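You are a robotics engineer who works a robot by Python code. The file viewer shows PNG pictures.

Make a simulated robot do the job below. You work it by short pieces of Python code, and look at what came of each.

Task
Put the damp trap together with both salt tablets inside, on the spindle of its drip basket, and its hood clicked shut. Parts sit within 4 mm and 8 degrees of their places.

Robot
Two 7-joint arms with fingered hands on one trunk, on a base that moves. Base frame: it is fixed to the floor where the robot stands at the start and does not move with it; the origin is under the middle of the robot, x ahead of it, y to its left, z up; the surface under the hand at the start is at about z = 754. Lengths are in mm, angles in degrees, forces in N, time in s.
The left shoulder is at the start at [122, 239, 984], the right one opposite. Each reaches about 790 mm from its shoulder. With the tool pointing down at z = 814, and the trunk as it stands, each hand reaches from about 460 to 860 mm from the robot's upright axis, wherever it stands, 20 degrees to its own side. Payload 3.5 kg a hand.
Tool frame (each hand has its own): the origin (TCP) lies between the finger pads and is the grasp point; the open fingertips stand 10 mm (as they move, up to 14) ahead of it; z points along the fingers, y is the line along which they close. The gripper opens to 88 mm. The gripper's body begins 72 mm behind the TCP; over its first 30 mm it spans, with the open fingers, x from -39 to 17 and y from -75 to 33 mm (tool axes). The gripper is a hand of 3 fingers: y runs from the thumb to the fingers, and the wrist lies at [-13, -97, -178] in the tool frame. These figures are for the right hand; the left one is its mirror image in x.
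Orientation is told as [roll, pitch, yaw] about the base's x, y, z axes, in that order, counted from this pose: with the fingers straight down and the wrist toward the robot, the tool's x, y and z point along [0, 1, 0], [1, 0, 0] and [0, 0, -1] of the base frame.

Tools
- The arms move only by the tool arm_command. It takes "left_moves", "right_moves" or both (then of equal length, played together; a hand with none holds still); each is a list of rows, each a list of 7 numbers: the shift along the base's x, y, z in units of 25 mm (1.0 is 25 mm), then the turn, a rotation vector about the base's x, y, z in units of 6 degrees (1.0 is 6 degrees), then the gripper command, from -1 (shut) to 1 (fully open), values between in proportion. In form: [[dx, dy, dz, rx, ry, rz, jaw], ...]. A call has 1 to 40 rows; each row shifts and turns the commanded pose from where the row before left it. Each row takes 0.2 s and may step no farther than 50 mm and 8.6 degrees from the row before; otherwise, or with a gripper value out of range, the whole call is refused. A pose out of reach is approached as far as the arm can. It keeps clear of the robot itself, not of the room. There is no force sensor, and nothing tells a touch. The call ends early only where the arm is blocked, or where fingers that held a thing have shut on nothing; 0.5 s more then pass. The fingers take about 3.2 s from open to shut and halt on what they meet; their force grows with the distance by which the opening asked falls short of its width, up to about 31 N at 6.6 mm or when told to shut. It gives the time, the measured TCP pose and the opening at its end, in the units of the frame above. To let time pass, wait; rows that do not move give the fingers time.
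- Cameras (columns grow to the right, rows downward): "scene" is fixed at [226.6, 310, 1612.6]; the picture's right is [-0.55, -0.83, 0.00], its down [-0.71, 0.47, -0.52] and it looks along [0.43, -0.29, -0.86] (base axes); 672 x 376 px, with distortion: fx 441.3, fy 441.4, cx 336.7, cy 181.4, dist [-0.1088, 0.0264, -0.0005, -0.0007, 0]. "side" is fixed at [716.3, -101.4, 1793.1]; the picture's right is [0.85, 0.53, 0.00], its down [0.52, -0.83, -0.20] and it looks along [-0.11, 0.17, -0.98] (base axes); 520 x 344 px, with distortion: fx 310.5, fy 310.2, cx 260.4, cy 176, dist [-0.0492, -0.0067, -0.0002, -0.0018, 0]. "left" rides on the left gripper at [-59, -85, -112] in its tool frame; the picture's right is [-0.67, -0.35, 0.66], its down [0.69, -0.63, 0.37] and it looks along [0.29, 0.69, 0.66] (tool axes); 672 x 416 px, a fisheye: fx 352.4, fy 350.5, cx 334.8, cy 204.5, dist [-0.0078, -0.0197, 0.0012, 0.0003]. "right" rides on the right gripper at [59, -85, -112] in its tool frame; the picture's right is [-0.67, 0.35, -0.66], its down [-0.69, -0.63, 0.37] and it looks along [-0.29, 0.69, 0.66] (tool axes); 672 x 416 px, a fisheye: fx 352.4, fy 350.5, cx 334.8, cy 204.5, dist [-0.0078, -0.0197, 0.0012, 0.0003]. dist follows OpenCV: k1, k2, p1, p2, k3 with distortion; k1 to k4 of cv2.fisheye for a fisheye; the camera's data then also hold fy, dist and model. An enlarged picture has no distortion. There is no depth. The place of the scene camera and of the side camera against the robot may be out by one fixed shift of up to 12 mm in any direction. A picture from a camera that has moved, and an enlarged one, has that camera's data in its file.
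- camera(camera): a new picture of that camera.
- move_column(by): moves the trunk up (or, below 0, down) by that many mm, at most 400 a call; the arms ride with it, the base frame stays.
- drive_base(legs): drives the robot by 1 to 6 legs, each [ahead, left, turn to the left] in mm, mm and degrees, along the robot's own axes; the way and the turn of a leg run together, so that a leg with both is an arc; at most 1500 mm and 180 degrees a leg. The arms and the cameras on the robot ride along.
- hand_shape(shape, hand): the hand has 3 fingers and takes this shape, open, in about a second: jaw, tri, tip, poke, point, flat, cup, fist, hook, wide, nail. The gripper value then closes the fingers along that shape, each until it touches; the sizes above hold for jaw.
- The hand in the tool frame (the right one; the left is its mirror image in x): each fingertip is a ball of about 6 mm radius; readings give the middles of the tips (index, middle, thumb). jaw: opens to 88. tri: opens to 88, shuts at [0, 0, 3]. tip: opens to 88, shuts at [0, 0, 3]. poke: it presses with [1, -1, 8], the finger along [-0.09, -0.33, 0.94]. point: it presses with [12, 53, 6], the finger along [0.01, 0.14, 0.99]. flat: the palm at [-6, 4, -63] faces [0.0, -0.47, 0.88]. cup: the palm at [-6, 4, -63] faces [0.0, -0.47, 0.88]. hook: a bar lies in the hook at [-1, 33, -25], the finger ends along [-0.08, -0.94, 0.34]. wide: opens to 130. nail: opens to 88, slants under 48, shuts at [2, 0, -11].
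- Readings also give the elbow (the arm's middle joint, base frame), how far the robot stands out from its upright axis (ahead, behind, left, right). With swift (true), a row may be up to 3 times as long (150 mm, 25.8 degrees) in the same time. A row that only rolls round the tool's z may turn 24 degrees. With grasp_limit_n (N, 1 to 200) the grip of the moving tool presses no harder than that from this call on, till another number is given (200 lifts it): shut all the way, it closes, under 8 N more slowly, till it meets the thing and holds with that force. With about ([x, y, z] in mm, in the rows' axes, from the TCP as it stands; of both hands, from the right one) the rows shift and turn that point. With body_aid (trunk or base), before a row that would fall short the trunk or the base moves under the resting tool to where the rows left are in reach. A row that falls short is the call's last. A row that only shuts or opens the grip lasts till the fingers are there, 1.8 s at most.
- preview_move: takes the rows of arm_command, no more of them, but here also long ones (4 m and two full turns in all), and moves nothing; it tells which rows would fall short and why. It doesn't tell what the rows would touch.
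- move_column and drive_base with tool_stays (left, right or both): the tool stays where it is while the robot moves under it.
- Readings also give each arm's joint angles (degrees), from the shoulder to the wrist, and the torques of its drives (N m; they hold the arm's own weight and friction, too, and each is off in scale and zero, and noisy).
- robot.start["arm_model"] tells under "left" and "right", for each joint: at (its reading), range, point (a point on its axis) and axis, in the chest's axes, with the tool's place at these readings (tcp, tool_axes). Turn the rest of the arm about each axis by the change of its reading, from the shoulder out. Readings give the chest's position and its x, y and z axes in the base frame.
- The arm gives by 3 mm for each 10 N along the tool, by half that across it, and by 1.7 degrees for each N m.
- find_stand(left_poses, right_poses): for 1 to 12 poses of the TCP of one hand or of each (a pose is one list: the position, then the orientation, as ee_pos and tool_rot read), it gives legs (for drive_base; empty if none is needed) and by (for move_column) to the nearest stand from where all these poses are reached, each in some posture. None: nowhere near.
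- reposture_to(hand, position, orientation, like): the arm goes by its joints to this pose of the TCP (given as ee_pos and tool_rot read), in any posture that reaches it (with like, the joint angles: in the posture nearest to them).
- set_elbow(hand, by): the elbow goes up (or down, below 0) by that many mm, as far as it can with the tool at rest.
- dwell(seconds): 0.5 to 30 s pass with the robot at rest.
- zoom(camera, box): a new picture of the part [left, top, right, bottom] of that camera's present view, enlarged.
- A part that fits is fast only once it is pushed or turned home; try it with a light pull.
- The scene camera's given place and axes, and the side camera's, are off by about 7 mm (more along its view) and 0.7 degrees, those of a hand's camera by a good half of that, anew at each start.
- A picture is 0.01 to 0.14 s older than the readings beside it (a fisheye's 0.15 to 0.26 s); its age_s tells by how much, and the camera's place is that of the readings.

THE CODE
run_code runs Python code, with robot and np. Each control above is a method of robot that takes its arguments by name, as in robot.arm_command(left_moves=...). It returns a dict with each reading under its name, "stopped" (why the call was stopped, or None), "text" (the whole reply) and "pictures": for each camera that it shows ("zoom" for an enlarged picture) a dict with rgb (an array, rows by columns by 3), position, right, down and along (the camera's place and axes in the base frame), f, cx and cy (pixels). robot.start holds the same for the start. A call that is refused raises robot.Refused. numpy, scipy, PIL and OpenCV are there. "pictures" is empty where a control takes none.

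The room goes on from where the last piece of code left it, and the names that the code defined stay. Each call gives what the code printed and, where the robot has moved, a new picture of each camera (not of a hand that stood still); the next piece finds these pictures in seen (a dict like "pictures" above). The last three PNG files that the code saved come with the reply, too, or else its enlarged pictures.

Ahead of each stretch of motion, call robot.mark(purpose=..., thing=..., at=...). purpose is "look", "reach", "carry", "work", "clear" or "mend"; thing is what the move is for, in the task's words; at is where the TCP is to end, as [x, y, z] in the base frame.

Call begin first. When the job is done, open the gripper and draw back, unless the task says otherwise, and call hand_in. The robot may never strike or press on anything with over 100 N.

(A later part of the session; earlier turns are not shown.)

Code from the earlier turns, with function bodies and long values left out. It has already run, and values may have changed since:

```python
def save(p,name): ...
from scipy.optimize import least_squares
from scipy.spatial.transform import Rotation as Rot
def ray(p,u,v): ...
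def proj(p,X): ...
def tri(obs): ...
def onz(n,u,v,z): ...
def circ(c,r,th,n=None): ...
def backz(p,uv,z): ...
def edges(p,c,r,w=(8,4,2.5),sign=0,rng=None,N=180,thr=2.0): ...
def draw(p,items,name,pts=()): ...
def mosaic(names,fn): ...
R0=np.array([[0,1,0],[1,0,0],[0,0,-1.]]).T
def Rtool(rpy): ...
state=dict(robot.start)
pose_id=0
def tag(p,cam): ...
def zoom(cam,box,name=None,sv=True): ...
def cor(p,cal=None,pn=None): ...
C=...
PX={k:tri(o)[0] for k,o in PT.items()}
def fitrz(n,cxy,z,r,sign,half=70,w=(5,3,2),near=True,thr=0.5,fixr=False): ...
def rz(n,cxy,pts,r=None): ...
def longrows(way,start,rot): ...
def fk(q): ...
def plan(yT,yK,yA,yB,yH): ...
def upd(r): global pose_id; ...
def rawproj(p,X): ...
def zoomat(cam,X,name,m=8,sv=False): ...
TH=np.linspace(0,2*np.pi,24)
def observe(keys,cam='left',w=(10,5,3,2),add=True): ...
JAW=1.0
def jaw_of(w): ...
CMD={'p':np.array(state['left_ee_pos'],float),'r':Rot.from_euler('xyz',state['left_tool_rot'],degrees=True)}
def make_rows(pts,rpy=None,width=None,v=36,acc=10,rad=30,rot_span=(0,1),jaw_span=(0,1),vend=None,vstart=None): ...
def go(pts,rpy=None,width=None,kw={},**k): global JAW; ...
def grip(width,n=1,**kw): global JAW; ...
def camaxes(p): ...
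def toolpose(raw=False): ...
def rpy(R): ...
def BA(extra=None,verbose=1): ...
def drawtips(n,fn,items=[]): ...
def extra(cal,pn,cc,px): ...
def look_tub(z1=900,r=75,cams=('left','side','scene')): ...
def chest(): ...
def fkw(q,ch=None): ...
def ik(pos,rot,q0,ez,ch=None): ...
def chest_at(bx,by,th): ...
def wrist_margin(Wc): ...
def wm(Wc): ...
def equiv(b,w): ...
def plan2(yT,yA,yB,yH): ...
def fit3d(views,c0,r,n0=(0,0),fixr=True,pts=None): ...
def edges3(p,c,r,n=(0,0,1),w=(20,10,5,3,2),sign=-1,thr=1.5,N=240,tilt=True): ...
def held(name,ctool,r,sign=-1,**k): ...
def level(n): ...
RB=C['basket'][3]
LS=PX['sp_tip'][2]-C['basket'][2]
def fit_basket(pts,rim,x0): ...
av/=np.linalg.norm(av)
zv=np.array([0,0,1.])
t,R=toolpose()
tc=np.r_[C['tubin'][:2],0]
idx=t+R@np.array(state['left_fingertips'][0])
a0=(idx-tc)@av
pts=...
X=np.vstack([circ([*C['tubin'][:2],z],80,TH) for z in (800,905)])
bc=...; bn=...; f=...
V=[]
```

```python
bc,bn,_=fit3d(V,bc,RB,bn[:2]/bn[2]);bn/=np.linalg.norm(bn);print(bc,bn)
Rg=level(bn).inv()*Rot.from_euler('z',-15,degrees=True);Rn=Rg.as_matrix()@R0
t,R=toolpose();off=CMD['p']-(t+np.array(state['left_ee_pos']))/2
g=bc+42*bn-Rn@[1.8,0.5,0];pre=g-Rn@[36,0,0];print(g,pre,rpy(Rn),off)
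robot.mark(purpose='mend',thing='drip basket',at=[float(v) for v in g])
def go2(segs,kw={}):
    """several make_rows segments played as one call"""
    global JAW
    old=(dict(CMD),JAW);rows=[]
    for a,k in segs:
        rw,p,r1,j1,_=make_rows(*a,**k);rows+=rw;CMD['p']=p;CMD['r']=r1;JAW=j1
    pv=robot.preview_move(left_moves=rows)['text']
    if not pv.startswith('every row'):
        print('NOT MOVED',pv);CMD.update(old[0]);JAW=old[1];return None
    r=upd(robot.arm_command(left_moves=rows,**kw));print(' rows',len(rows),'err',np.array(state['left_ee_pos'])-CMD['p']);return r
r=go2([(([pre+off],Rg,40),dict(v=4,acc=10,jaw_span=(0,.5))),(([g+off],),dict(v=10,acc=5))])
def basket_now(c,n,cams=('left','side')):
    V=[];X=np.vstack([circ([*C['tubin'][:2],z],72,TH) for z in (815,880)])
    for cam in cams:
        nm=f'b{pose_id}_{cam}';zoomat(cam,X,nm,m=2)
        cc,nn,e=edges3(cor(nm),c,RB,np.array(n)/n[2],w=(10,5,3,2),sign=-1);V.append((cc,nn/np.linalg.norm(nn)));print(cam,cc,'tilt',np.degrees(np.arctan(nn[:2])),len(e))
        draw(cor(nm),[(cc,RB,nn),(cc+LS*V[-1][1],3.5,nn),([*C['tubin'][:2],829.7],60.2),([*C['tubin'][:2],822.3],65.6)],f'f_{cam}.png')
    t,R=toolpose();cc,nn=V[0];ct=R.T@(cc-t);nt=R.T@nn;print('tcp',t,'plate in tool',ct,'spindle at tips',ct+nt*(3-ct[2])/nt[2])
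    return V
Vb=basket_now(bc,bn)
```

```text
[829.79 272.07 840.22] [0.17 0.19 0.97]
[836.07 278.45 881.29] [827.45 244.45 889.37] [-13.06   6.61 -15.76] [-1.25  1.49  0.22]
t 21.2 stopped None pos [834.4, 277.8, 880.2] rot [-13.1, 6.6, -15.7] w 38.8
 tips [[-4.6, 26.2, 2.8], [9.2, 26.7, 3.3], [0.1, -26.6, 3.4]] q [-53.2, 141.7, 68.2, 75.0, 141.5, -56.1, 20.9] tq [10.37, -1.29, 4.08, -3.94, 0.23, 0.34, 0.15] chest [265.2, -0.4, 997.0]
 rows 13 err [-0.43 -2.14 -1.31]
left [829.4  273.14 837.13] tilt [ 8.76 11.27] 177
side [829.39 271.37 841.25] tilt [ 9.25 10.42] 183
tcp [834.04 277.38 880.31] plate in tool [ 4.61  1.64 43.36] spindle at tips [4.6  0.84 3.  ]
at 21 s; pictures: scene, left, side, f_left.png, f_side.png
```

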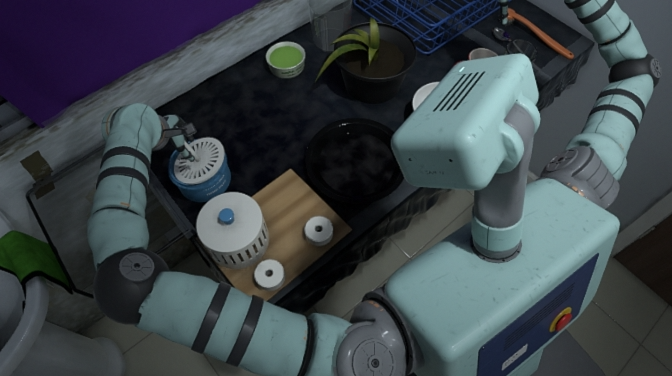

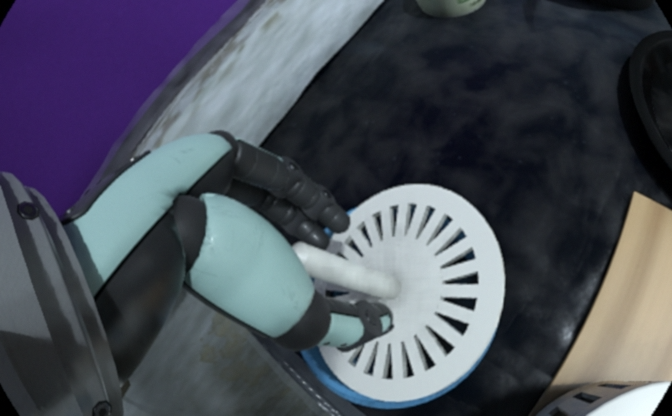

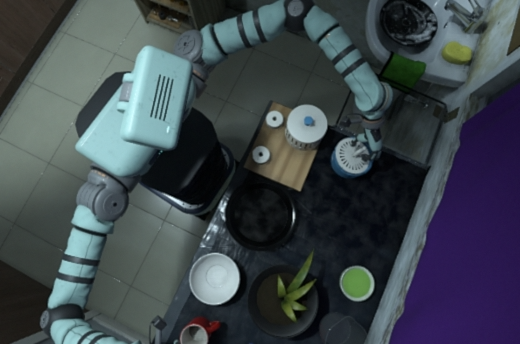

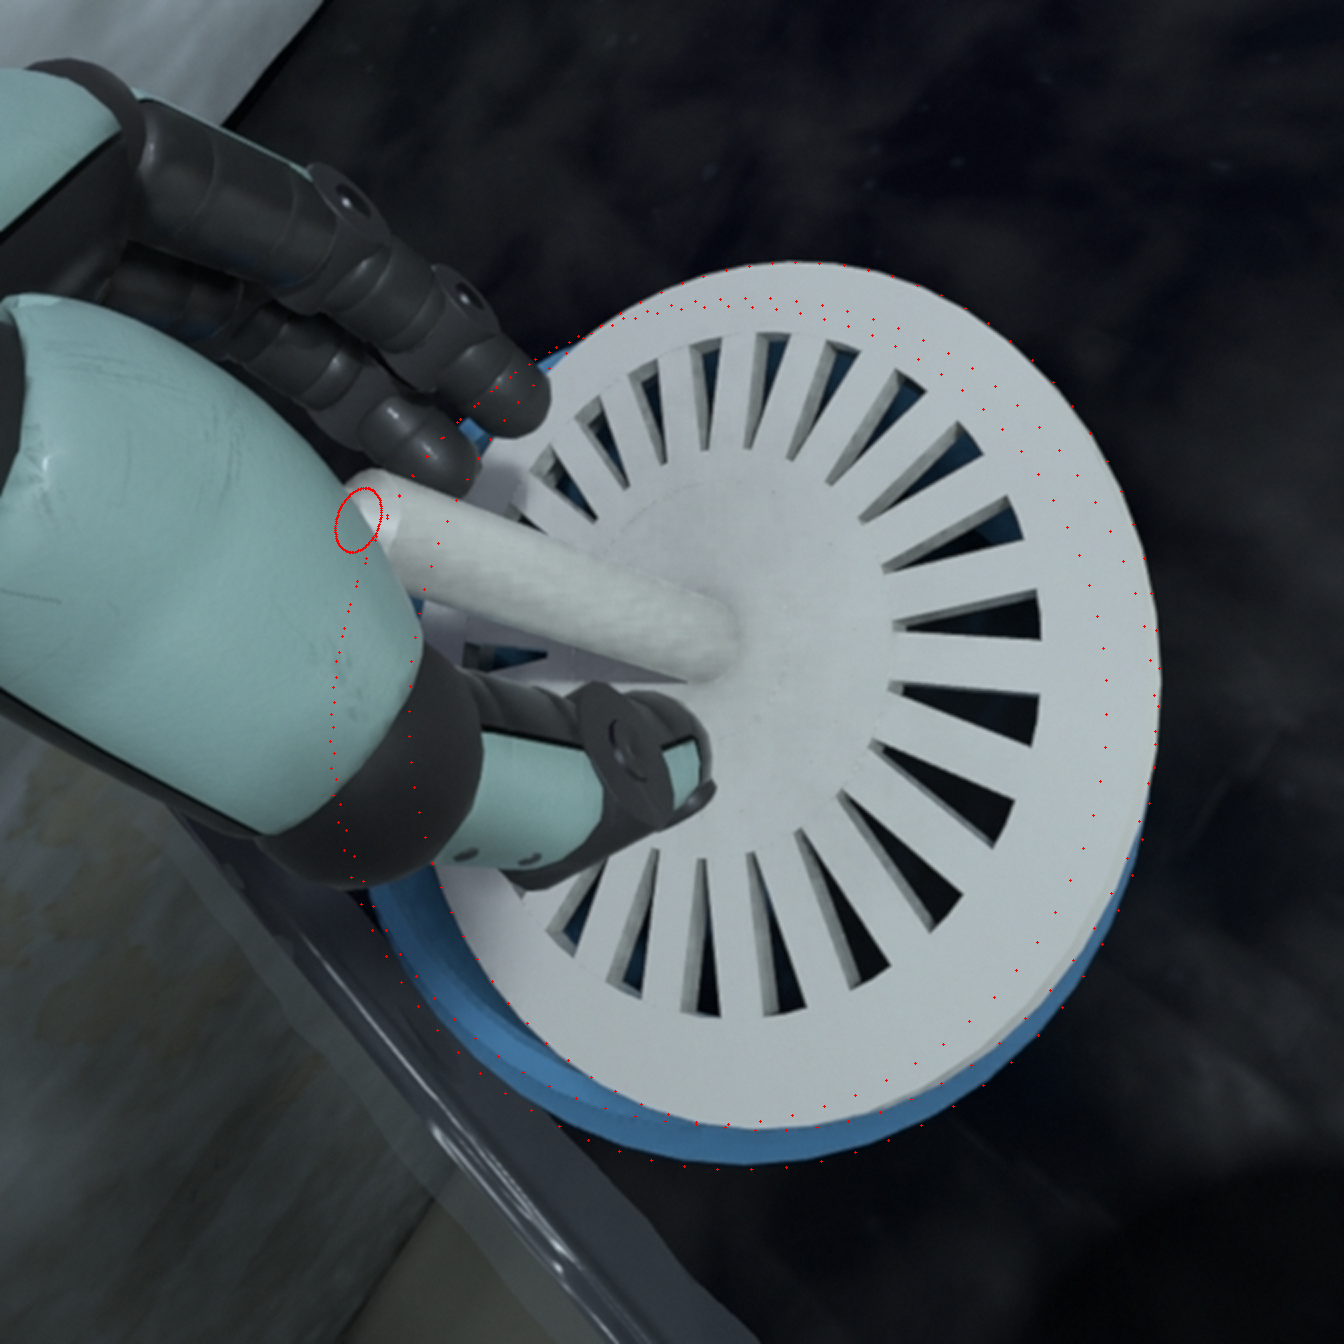

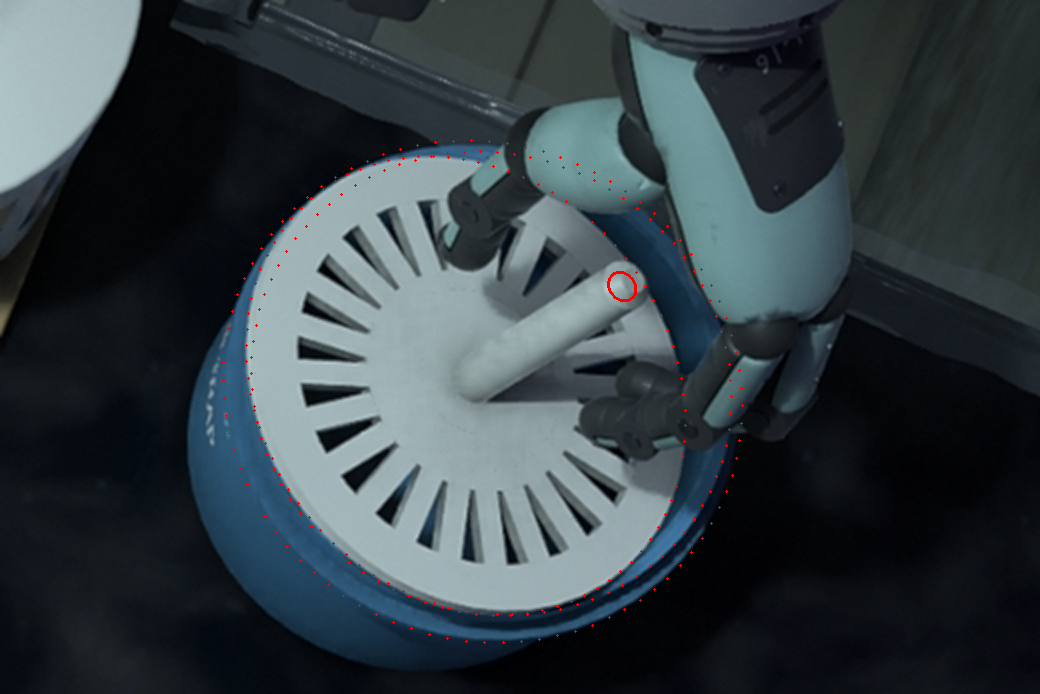

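```python
t,R=toolpose()
go([CMD['p']+R@[3.0,0.5,0]],width=24,acc=3)
grip(0,grasp_limit_n=6)
Vb=basket_now(bc,bn)
```

```text
t 22.1 stopped None pos [836.0, 281.1, 879.8] rot [-13.1, 6.6, -15.7] w 26.2
 tips [[-5.2, 18.0, 3.1], [9.2, 18.5, 2.9], [0.4, -19.3, 3.1]] q [-53.6, 141.8, 68.4, 74.1, 141.9, -56.3, 20.2] tq [9.62, -0.39, 4.59, -4.08, 0.35, 0.2, 0.1] chest [265.1, -0.4, 997.0]
 rows 2 err [-0.01 -1.54 -0.97]
t 23.5 stopped None pos [837.6, 279.9, 879.7] rot [-13.0, 6.6, -15.7] w 4.2
 tips [[-6.6, 7.4, 3.6], [9.1, 7.6, 4.3], [0.6, -9.7, 3.0]] q [-53.7, 141.9, 68.4, 73.9, 142.0, -56.3, 20.1] tq [9.75, -1.27, 4.04, -4.16, 0.2, 0.18, 0.1] chest [265.1, -0.5, 997.0]
left [830.04 271.83 837.1 ] tilt [ 9.66 12.26] 197
side [829.47 271.52 841.01] tilt [10.06 11.22] 187
tcp [836.71 279.61 878.83] plate in tool [ 0.4   0.42 42.97] spindle at tips [1.25 0.09 3.  ]
at 24 s; pictures: scene, left, side, f_left.png, f_side.png
```

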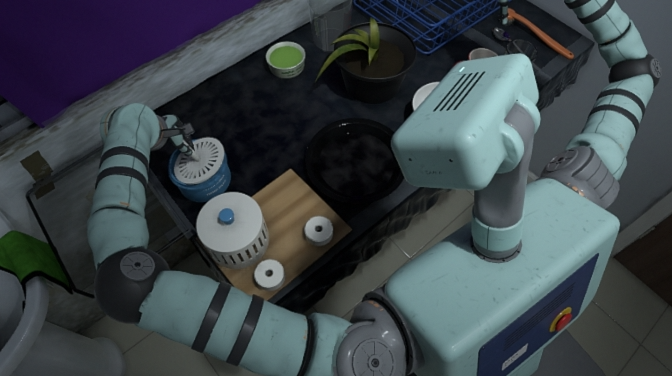

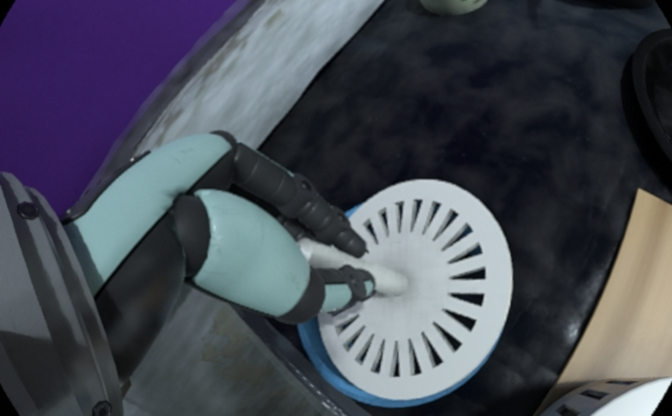

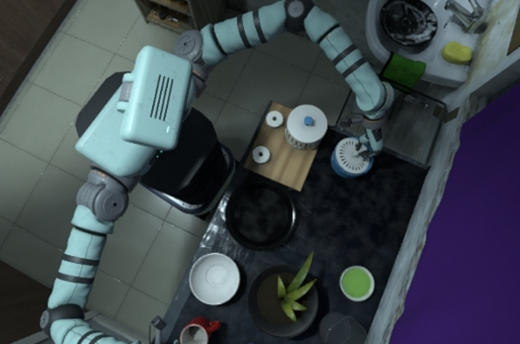

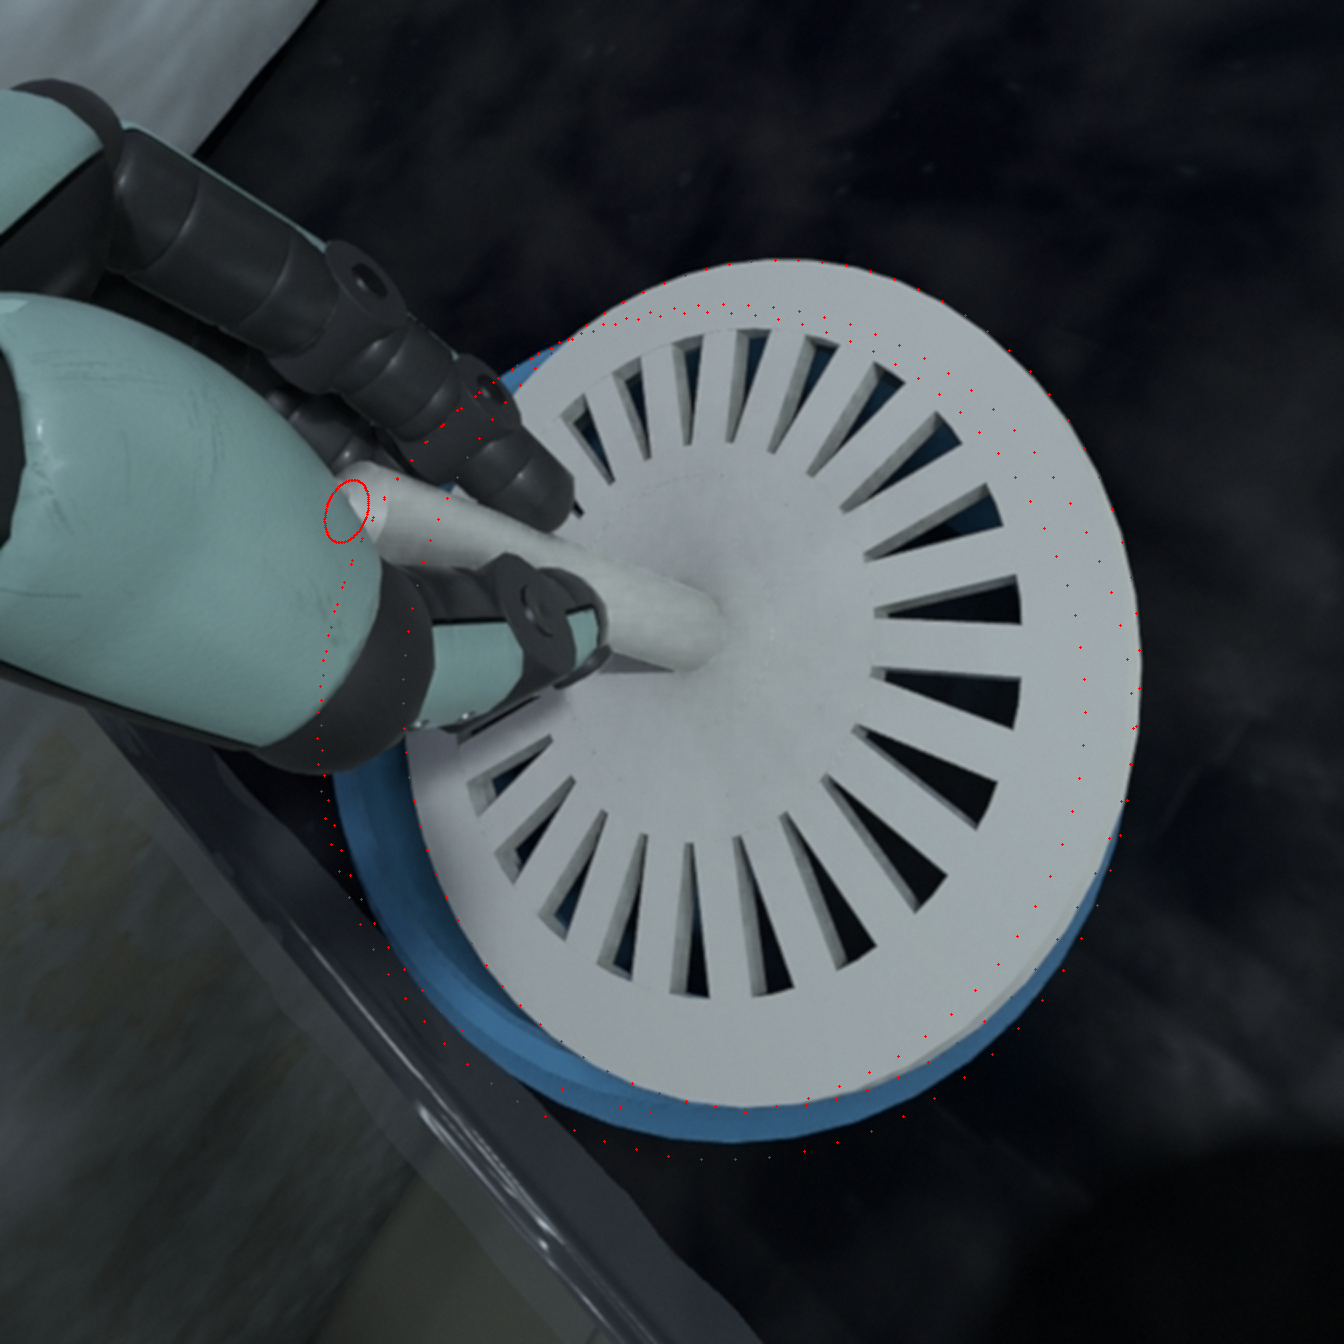

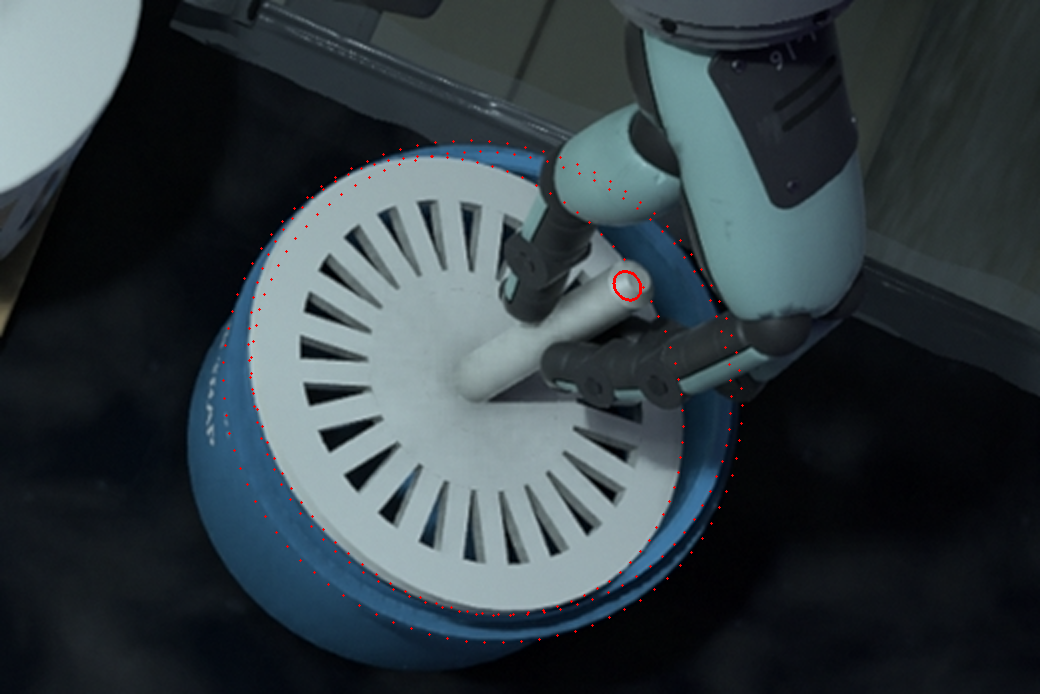

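```python
t,R=toolpose();cc,nn=Vb[0];ct=R.T@(cc-t);nn=(Vb[0][1]+Vb[1][1])/2
rv=level(nn).as_rotvec();rv*=np.arcsin(np.linalg.norm(rv))/np.linalg.norm(rv)
sm=lambda x:(lambda y:y*y*(3-2*y))(np.clip(x,0,1))
N=8;u=np.linspace(0,1,N+1);fr=sm(u/.75);fz=sm(u/.6);fl=sm((u-.4)/.6)
Pk=np.array([cc+[5.3*fl[i],6.8*fl[i],9*fz[i]]-Rot.from_rotvec(rv*fr[i]).as_matrix()@R@ct for i in range(N+1)])
rows=[[*map(float,(Pk[i+1]-Pk[i])/25),*map(float,np.degrees(rv)*(fr[i+1]-fr[i])/6),-1.] for i in range(N)]
pv=robot.preview_move(left_moves=rows)['text'];print(pv)
if pv.startswith('every'):
    upd(robot.arm_command(left_moves=rows));CMD['p']=CMD['p']+Pk[-1]-Pk[0];CMD['r']=Rot.from_rotvec(rv)*CMD['r']
    Vb=basket_now([834.8,278.3,847],[0,0,1.],cams=('left','side','scene'))
```

```text
every row is in reach
left fingertips at the last pose, as now bent (base frame): [[840.0, 272.0, 886.0], [844.0, 286.0, 886.0], [825.0, 282.0, 887.0]]
t 25.4 stopped None pos [835.1, 280.2, 889.6] rot [0.4, 0.2, -14.8] w 4.2
 tips [[-4.3, 8.0, 3.8], [9.1, 7.6, 4.3], [-1.3, -8.9, 1.6]] q [-43.3, 140.0, 59.9, 87.1, 118.1, -47.8, 33.9] tq [9.98, 0.4, 4.43, -4.22, 0.03, 0.28, 0.17] chest [265.2, -0.4, 997.0]
left [832.6  280.97 849.72] tilt [1.91 0.26] 112
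side [834.19 283.21 845.25] tilt [ 0.81 -3.06] 162
scene [834.42 282.83 846.95] tilt [-2.61 -1.52] 120
tcp [834.59 280.75 888.08] plate in tool [-0.58 -1.86 38.36] spindle at tips [ 0.14 -0.87  3.  ]
at 25 s; pictures: scene, left, side, f_left.png, f_side.png, f_scene.png
```

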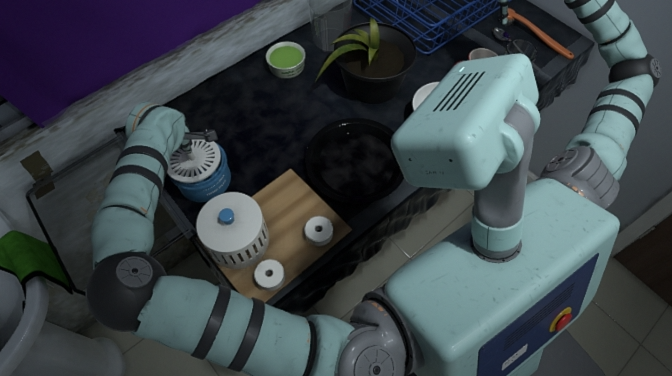

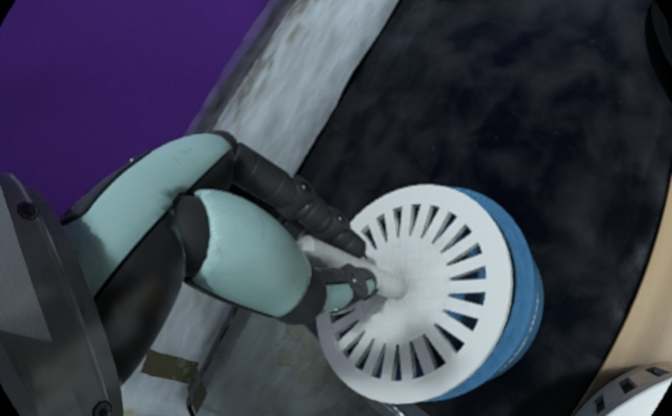

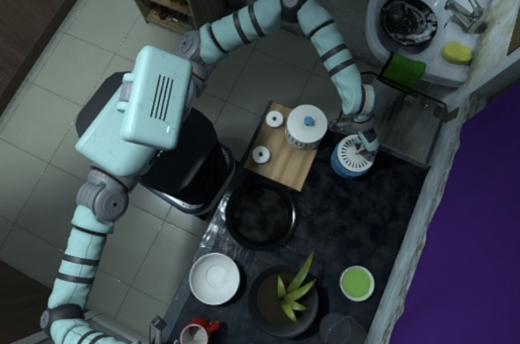

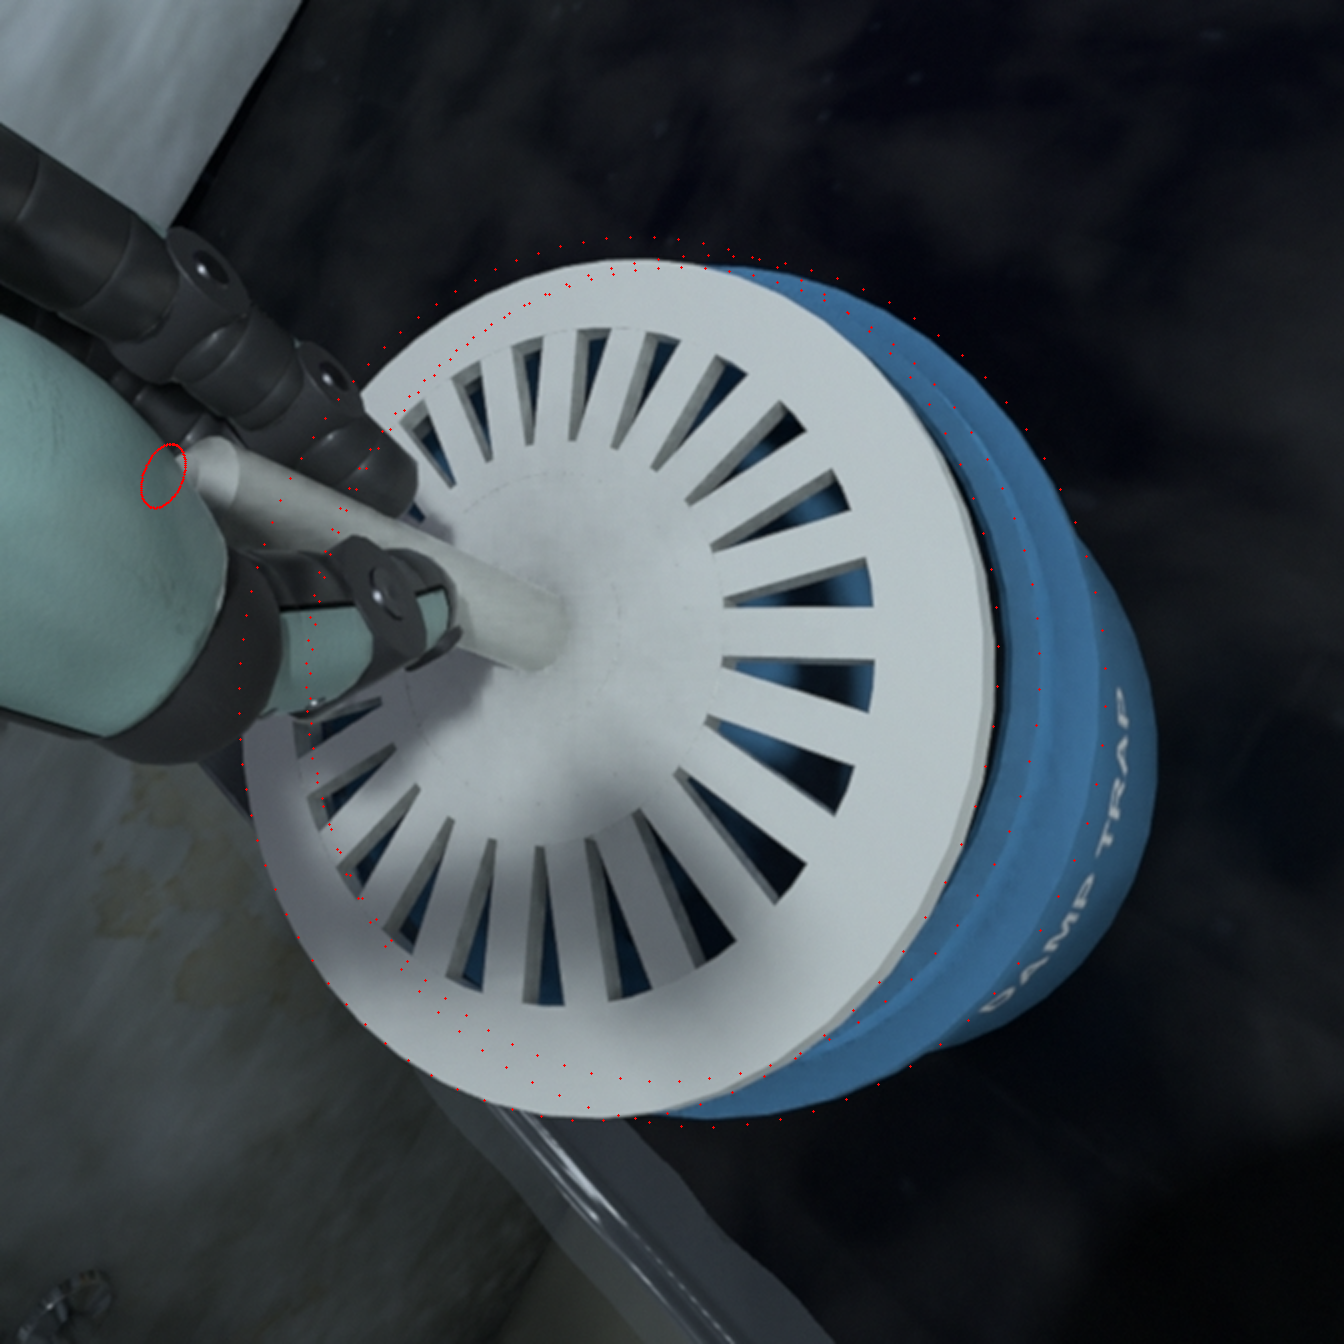

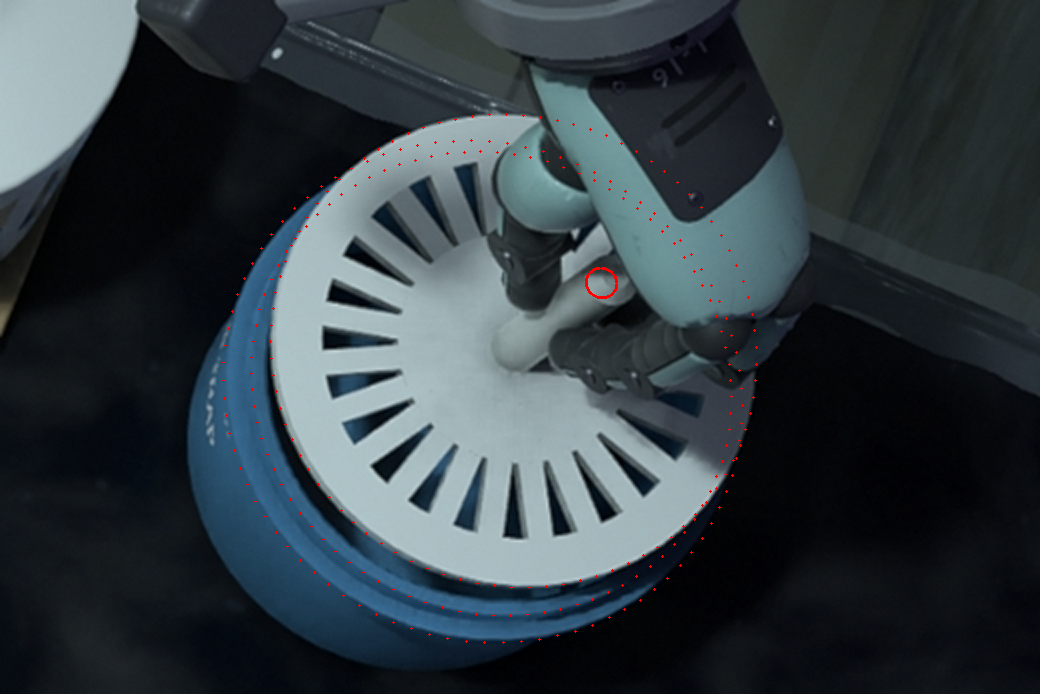

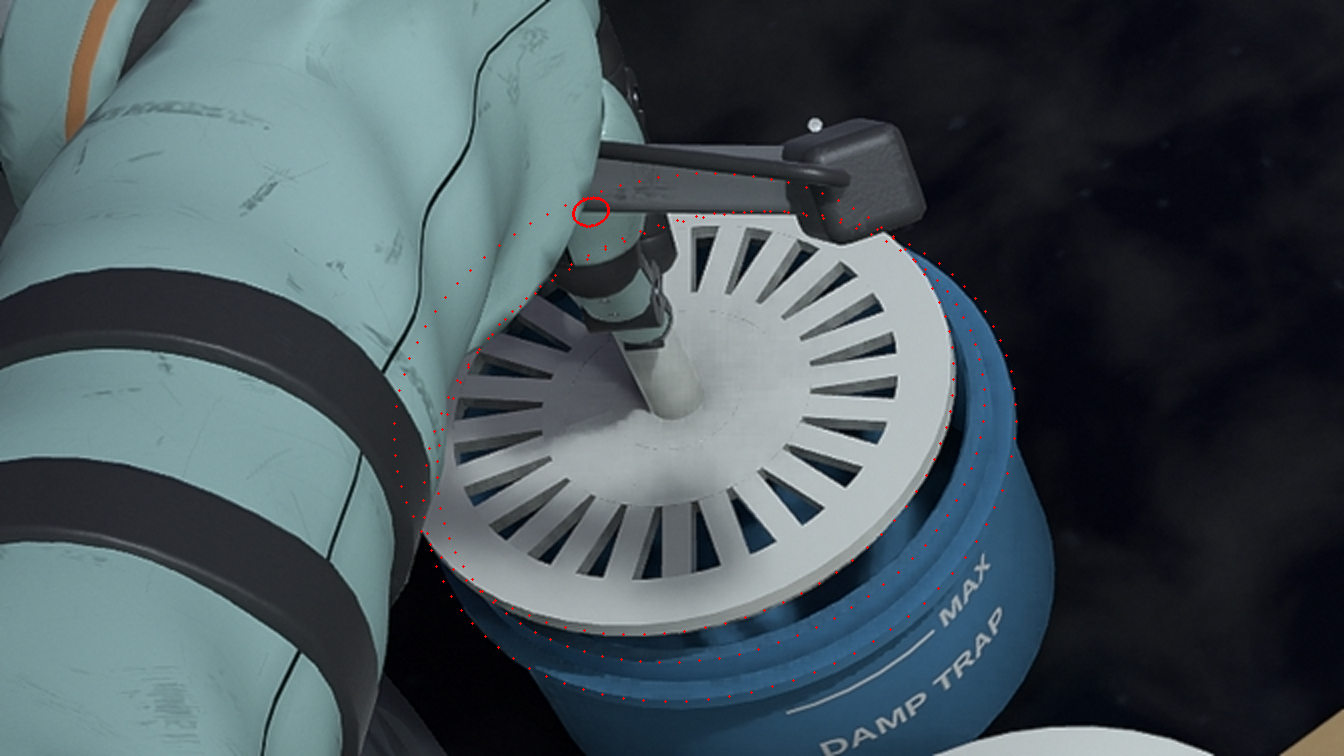

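```python
for n in ['l_tub','sc_tub','sd_tub','left1_tubin','m_left']:
    print(n,'flange top',fitrz(n,C['tubin'][:2],822,65,-1,half=85,w=(3,2,2)),'rim outer',fitrz(n,C['tubin'][:2],829.6,60.2,-1,half=100,w=(3,2,2)))
def tubc(n,c0,r=65.,z=821.8,half=80,w=(6,3,2)):
    p=cor(n);a=np.degrees(np.arctan2(p['position'][1]-c0[1],p['position'][0]-c0[0]))
    c,rr,e=edges(p,[*c0[:2],z],r,sign=-1,rng=(a-half,a+half),w=w,thr=1.0);X=backz(p,e,z)
    f=least_squares(lambda q:np.hypot(X[:,0]-q[0],X[:,1]-q[1])-r,c0[:2],loss='cauchy',f_scale=.2);return f.x,round(rr,2),len(e)
V=[]
for cam in ('left','side','scene'):
    nm=f'b{pose_id}_{cam}';cc,nn,e=edges3(cor(nm),[834.3,283,845.5],RB,[0,-.04,1],w=(10,6,3,2,2),sign=-1);V.append((cor(nm),e))
    print(cam,cc,np.degrees(nn[:2]),len(e),'tub',tubc(nm,C['tubin'][:2]))
print('old tub',tubc('sd_tub',C['tubin'][:2]),tubc('sc_tub',C['tubin'][:2]),tubc('m_left',C['tubin'][:2]))
print(fit3d(V[1:],cc,RB),fit3d(V,cc,RB))
```

```text
l_tub flange top (np.float64(821.49), np.float64(64.66), 98) rim outer (np.float64(829.68), np.float64(60.13), 97)
sc_tub flange top (np.float64(821.88), np.float64(64.86), 93) rim outer (np.float64(829.87), np.float64(60.2), 100)
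sd_tub flange top (np.float64(822.58), np.float64(64.93), 96) rim outer (np.float64(830.23), np.float64(60.23), 99)
left1_tubin flange top (np.float64(821.6), np.float64(64.72), 100) rim outer (np.float64(829.72), np.float64(60.13), 100)
m_left flange top (np.float64(821.74), np.float64(64.83), 99) rim outer (np.float64(829.65), np.float64(60.24), 82)
left [833.79 282.93 845.02] [ 1.09 -1.37] 191 tub (array([835.58, 279.55]), np.float64(64.2), 157)
side [834.2  283.22 845.25] [ 0.8  -3.07] 162 tub (array([835.6 , 279.62]), np.float64(64.99), 174)
scene [834.33 282.69 844.62] [ 0.   -0.61] 133 tub (array([835.63, 279.23]), np.float64(65.07), 162)
old tub (array([835.65, 279.5 ]), np.float64(65.0), 173) (array([835.71, 279.17]), np.float64(64.94), 167) (array([835.69, 279.15]), np.float64(64.81), 178)
(array([834.04, 282.95, 845.24]), array([-0.  , -0.02,  1.  ]), np.float64(0.3100902342060327)) (array([834.03, 283.04, 844.65]), array([ 0.01, -0.03,  1.  ]), np.float64(0.3261202125796005))
at 25 s; pictures: none, as the robot has not moved
```

```python
robot.mark(purpose='carry',thing='drip basket',at=[836.5,276.6,877])
p_=CMD['p']+[1.6,-3.8,0]
r=go2([(([p_],),dict(acc=3)),(([p_+[0,0,-12]],),dict(v=3,acc=3))])
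Vb=basket_now([835.6,279.4,833.7],[0,0,1.],cams=('left','side','scene'))
```

```text
t 27.4 stopped None pos [835.1, 275.5, 876.7] rot [0.4, 0.2, -14.8] w 6.3
 tips [[-5.0, 8.5, 3.0], [9.4, 7.9, 3.0], [-1.3, -8.9, 1.6]] q [-44.1, 140.9, 59.0, 87.7, 116.3, -45.5, 35.0] tq [9.94, 0.71, 4.42, -4.29, 0.11, 0.35, 0.12] chest [265.1, -0.4, 997.0]
 rows 8 err [-0.59 -1.5  -2.3 ]
left [835.43 278.17 835.04] tilt [ 0.68 -0.97] 184
side [835.66 278.28 835.89] tilt [ 0.84 -0.72] 158
scene [836.44 278.16 832.77] tilt [-1.2  -0.95] 124
tcp [835.78 276.07 877.42] plate in tool [ 1.64 -0.72 42.4 ] spindle at tips [ 1.4  -0.25  3.  ]
at 27 s; pictures: scene, left, side, f_left.png, f_side.png, f_scene.png
```

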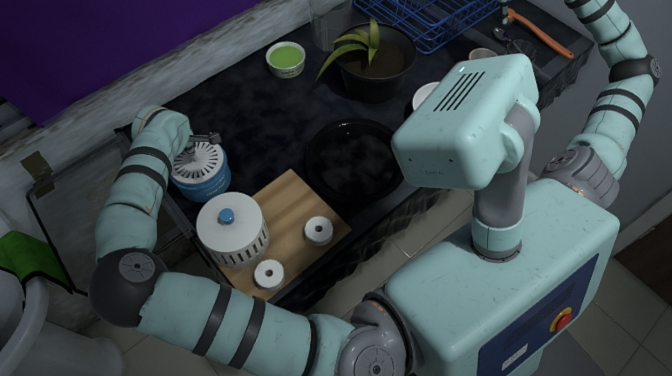

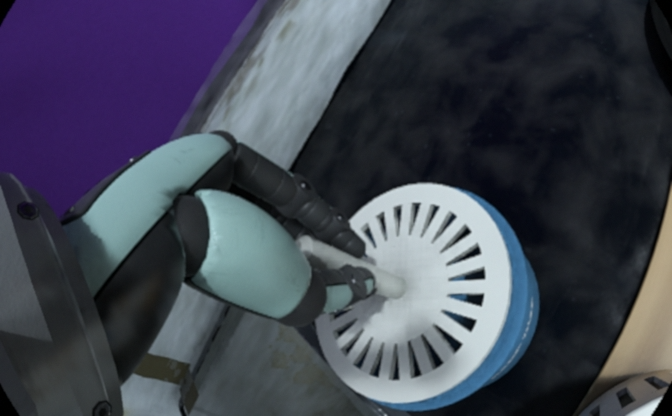

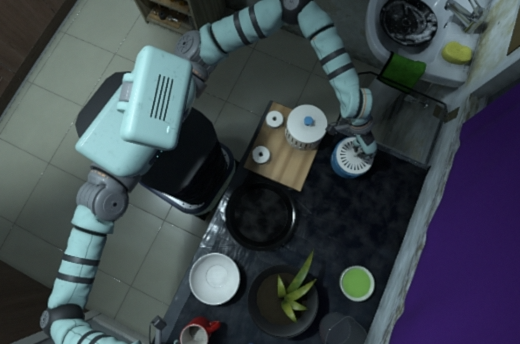

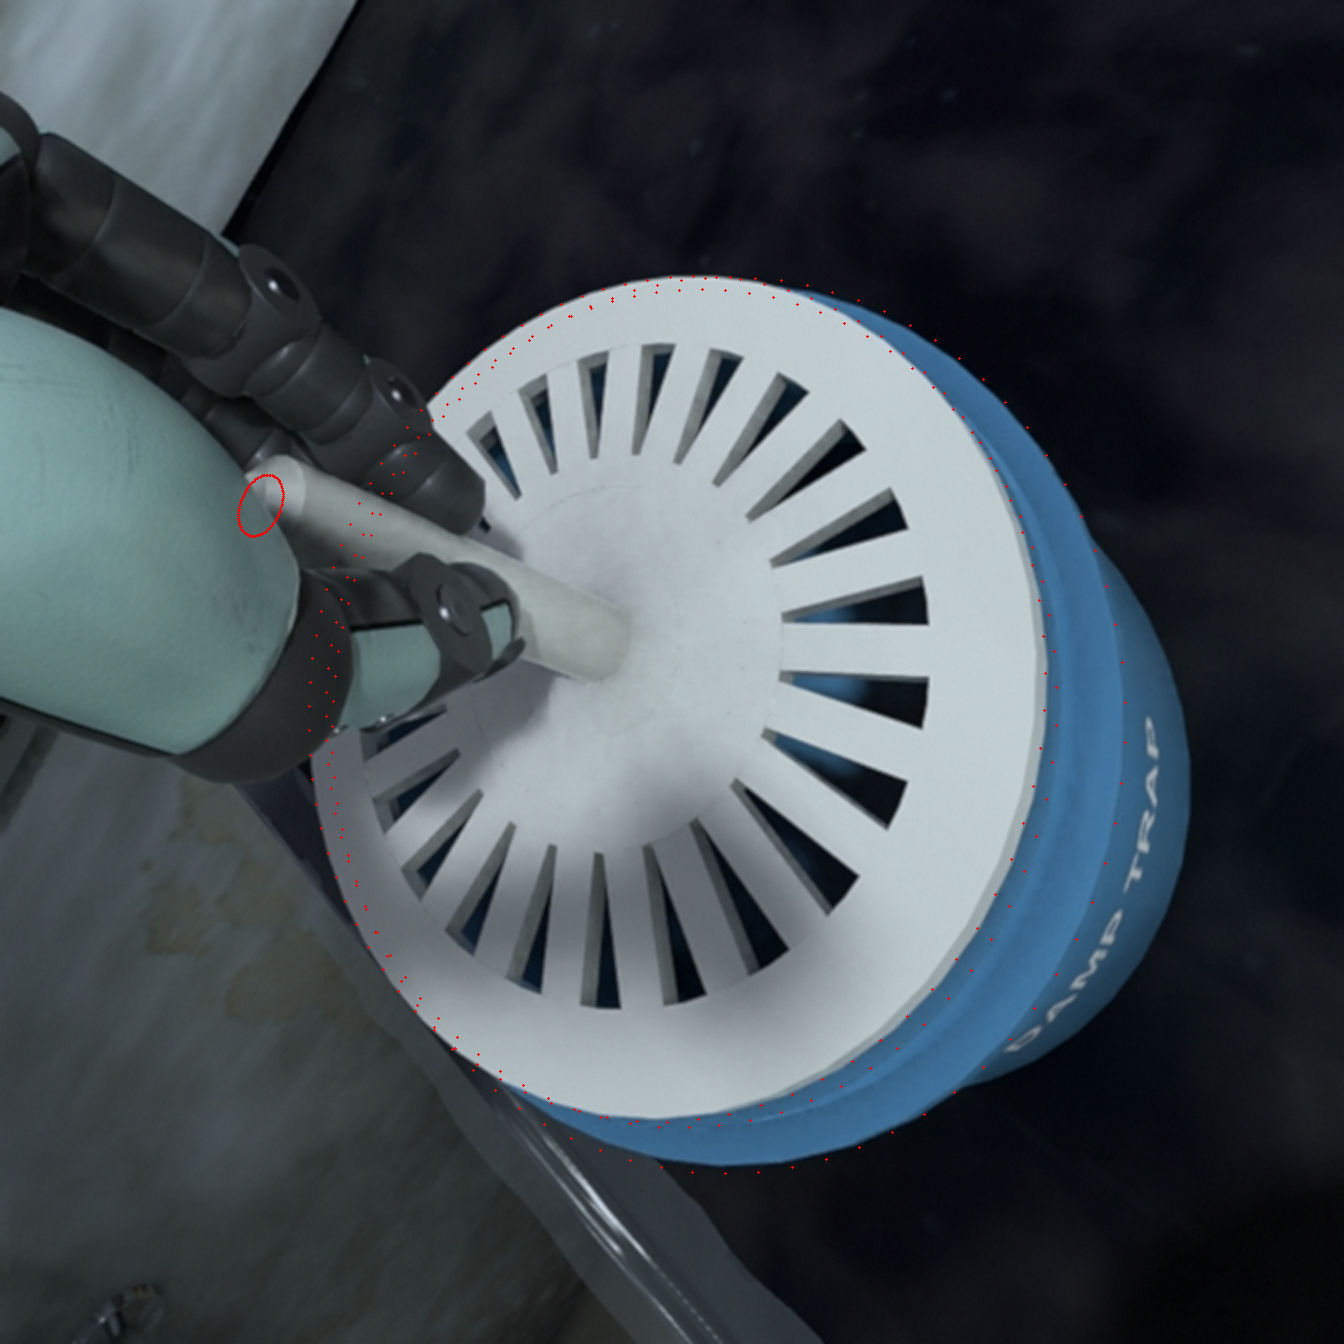

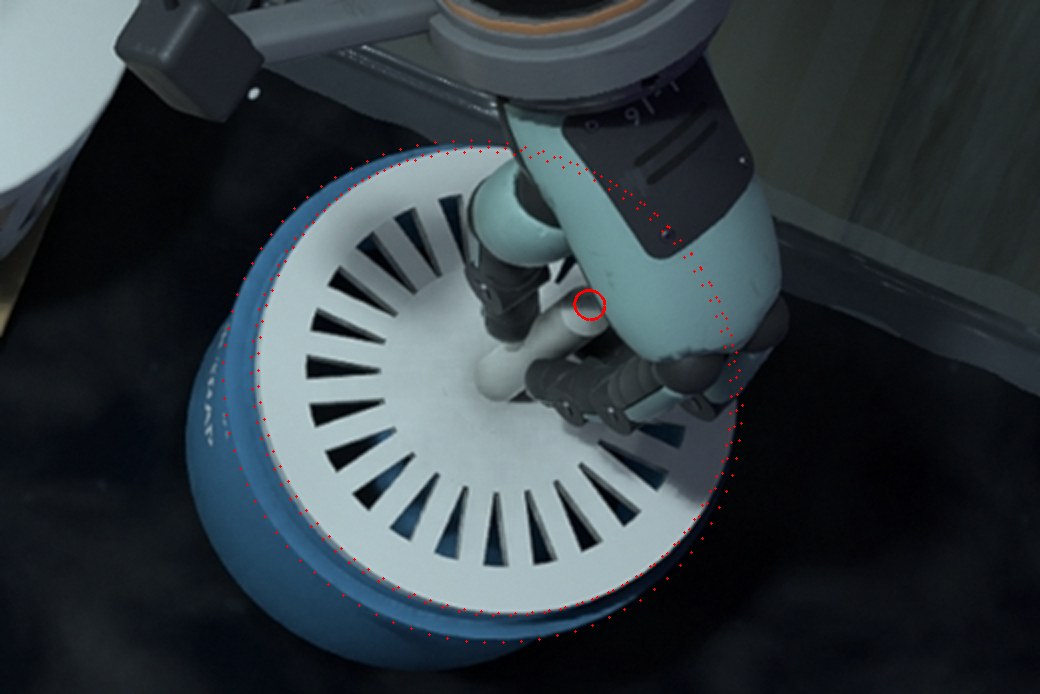

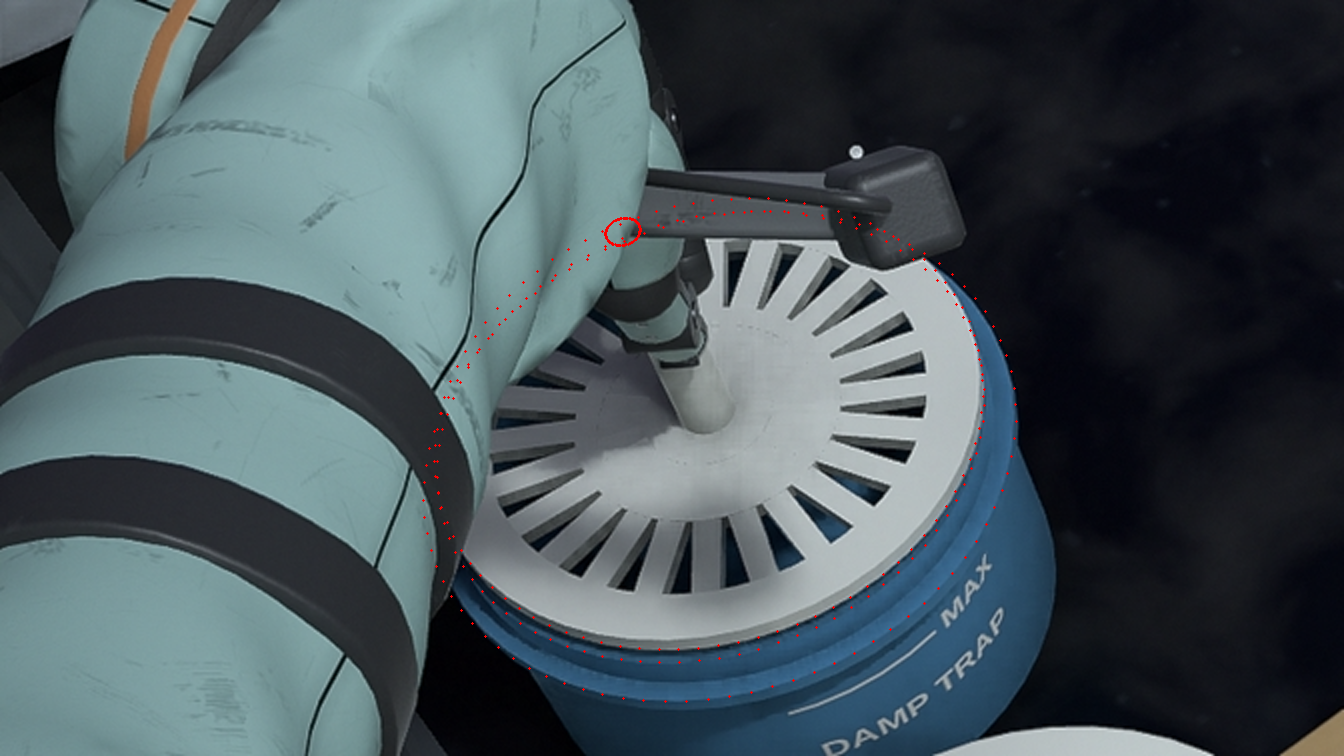

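```python
robot.mark(purpose='clear',thing='drip basket',at=[824,232,893])
grip(32)
off=np.array([1.0,1.5,0.])
yA=-65;gA=np.r_[C['tabA'][:2],780.]-Rtool([0,0,yA])@[1.5,0,0]
robot.mark(purpose='reach',thing='salt tablet',at=[float(v) for v in gA])
r=go([[822,222,895],[700,150,885],gA+off+[0,0,85],gA+off+[0,0,32]],[0,0,yA],width=78,v=34,acc=8,rad=[25,60,45],rot_span=(.2,.9),jaw_span=(0,.6))
if r:
    observe(['tabA','tabB'],w=(24,10,4,2))
    Vb=basket_now([835.6,279,833.7],[0,0,1.],cams=('side','scene'))
```

```text
t 28.9 stopped None pos [835.5, 275.7, 876.3] rot [0.4, 0.2, -14.8] w 31.9
 tips [[-5.0, 21.9, 3.4], [9.3, 21.7, 2.6], [-0.4, -21.9, 2.1]] q [-44.2, 141.0, 59.0, 87.5, 116.3, -45.5, 34.9] tq [9.48, 0.31, 4.41, -4.39, 0.09, 0.27, 0.13] chest [265.1, -0.5, 997.0]
t 32.1 stopped None pos [573.1, 130.9, 812.2] rot [-0.4, -0.1, -65.1] w 77.7
 tips [[-4.9, 44.8, 3.1], [9.6, 43.7, 3.3], [0.5, -45.9, 3.6]] q [-43.1, 129.8, 60.3, 140.3, 94.3, -32.0, 26.4] tq [6.02, 0.63, 3.62, -2.41, 0.23, 0.21, 0.15] chest [264.7, -0.5, 996.9]
 rows 15 err [-0.   -1.74  0.2 ]
tabA seen at [572.38 133.77 786.01] 28.2 138 diff [-1.09  2.  ] -0.96
tabB not in view
side [835.94 279.05 833.93] tilt [-0.23  0.2 ] 226
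scene [836.65 278.85 832.93] tilt [-0.05  0.03] 233
tcp [573.44 130.63 811.88] plate in tool [300.38 -24.52 -24.27] spindle at tips [300.64 -24.43   3.  ]
at 32 s; pictures: scene, left, side, obs.png, f_side.png, f_scene.png
```

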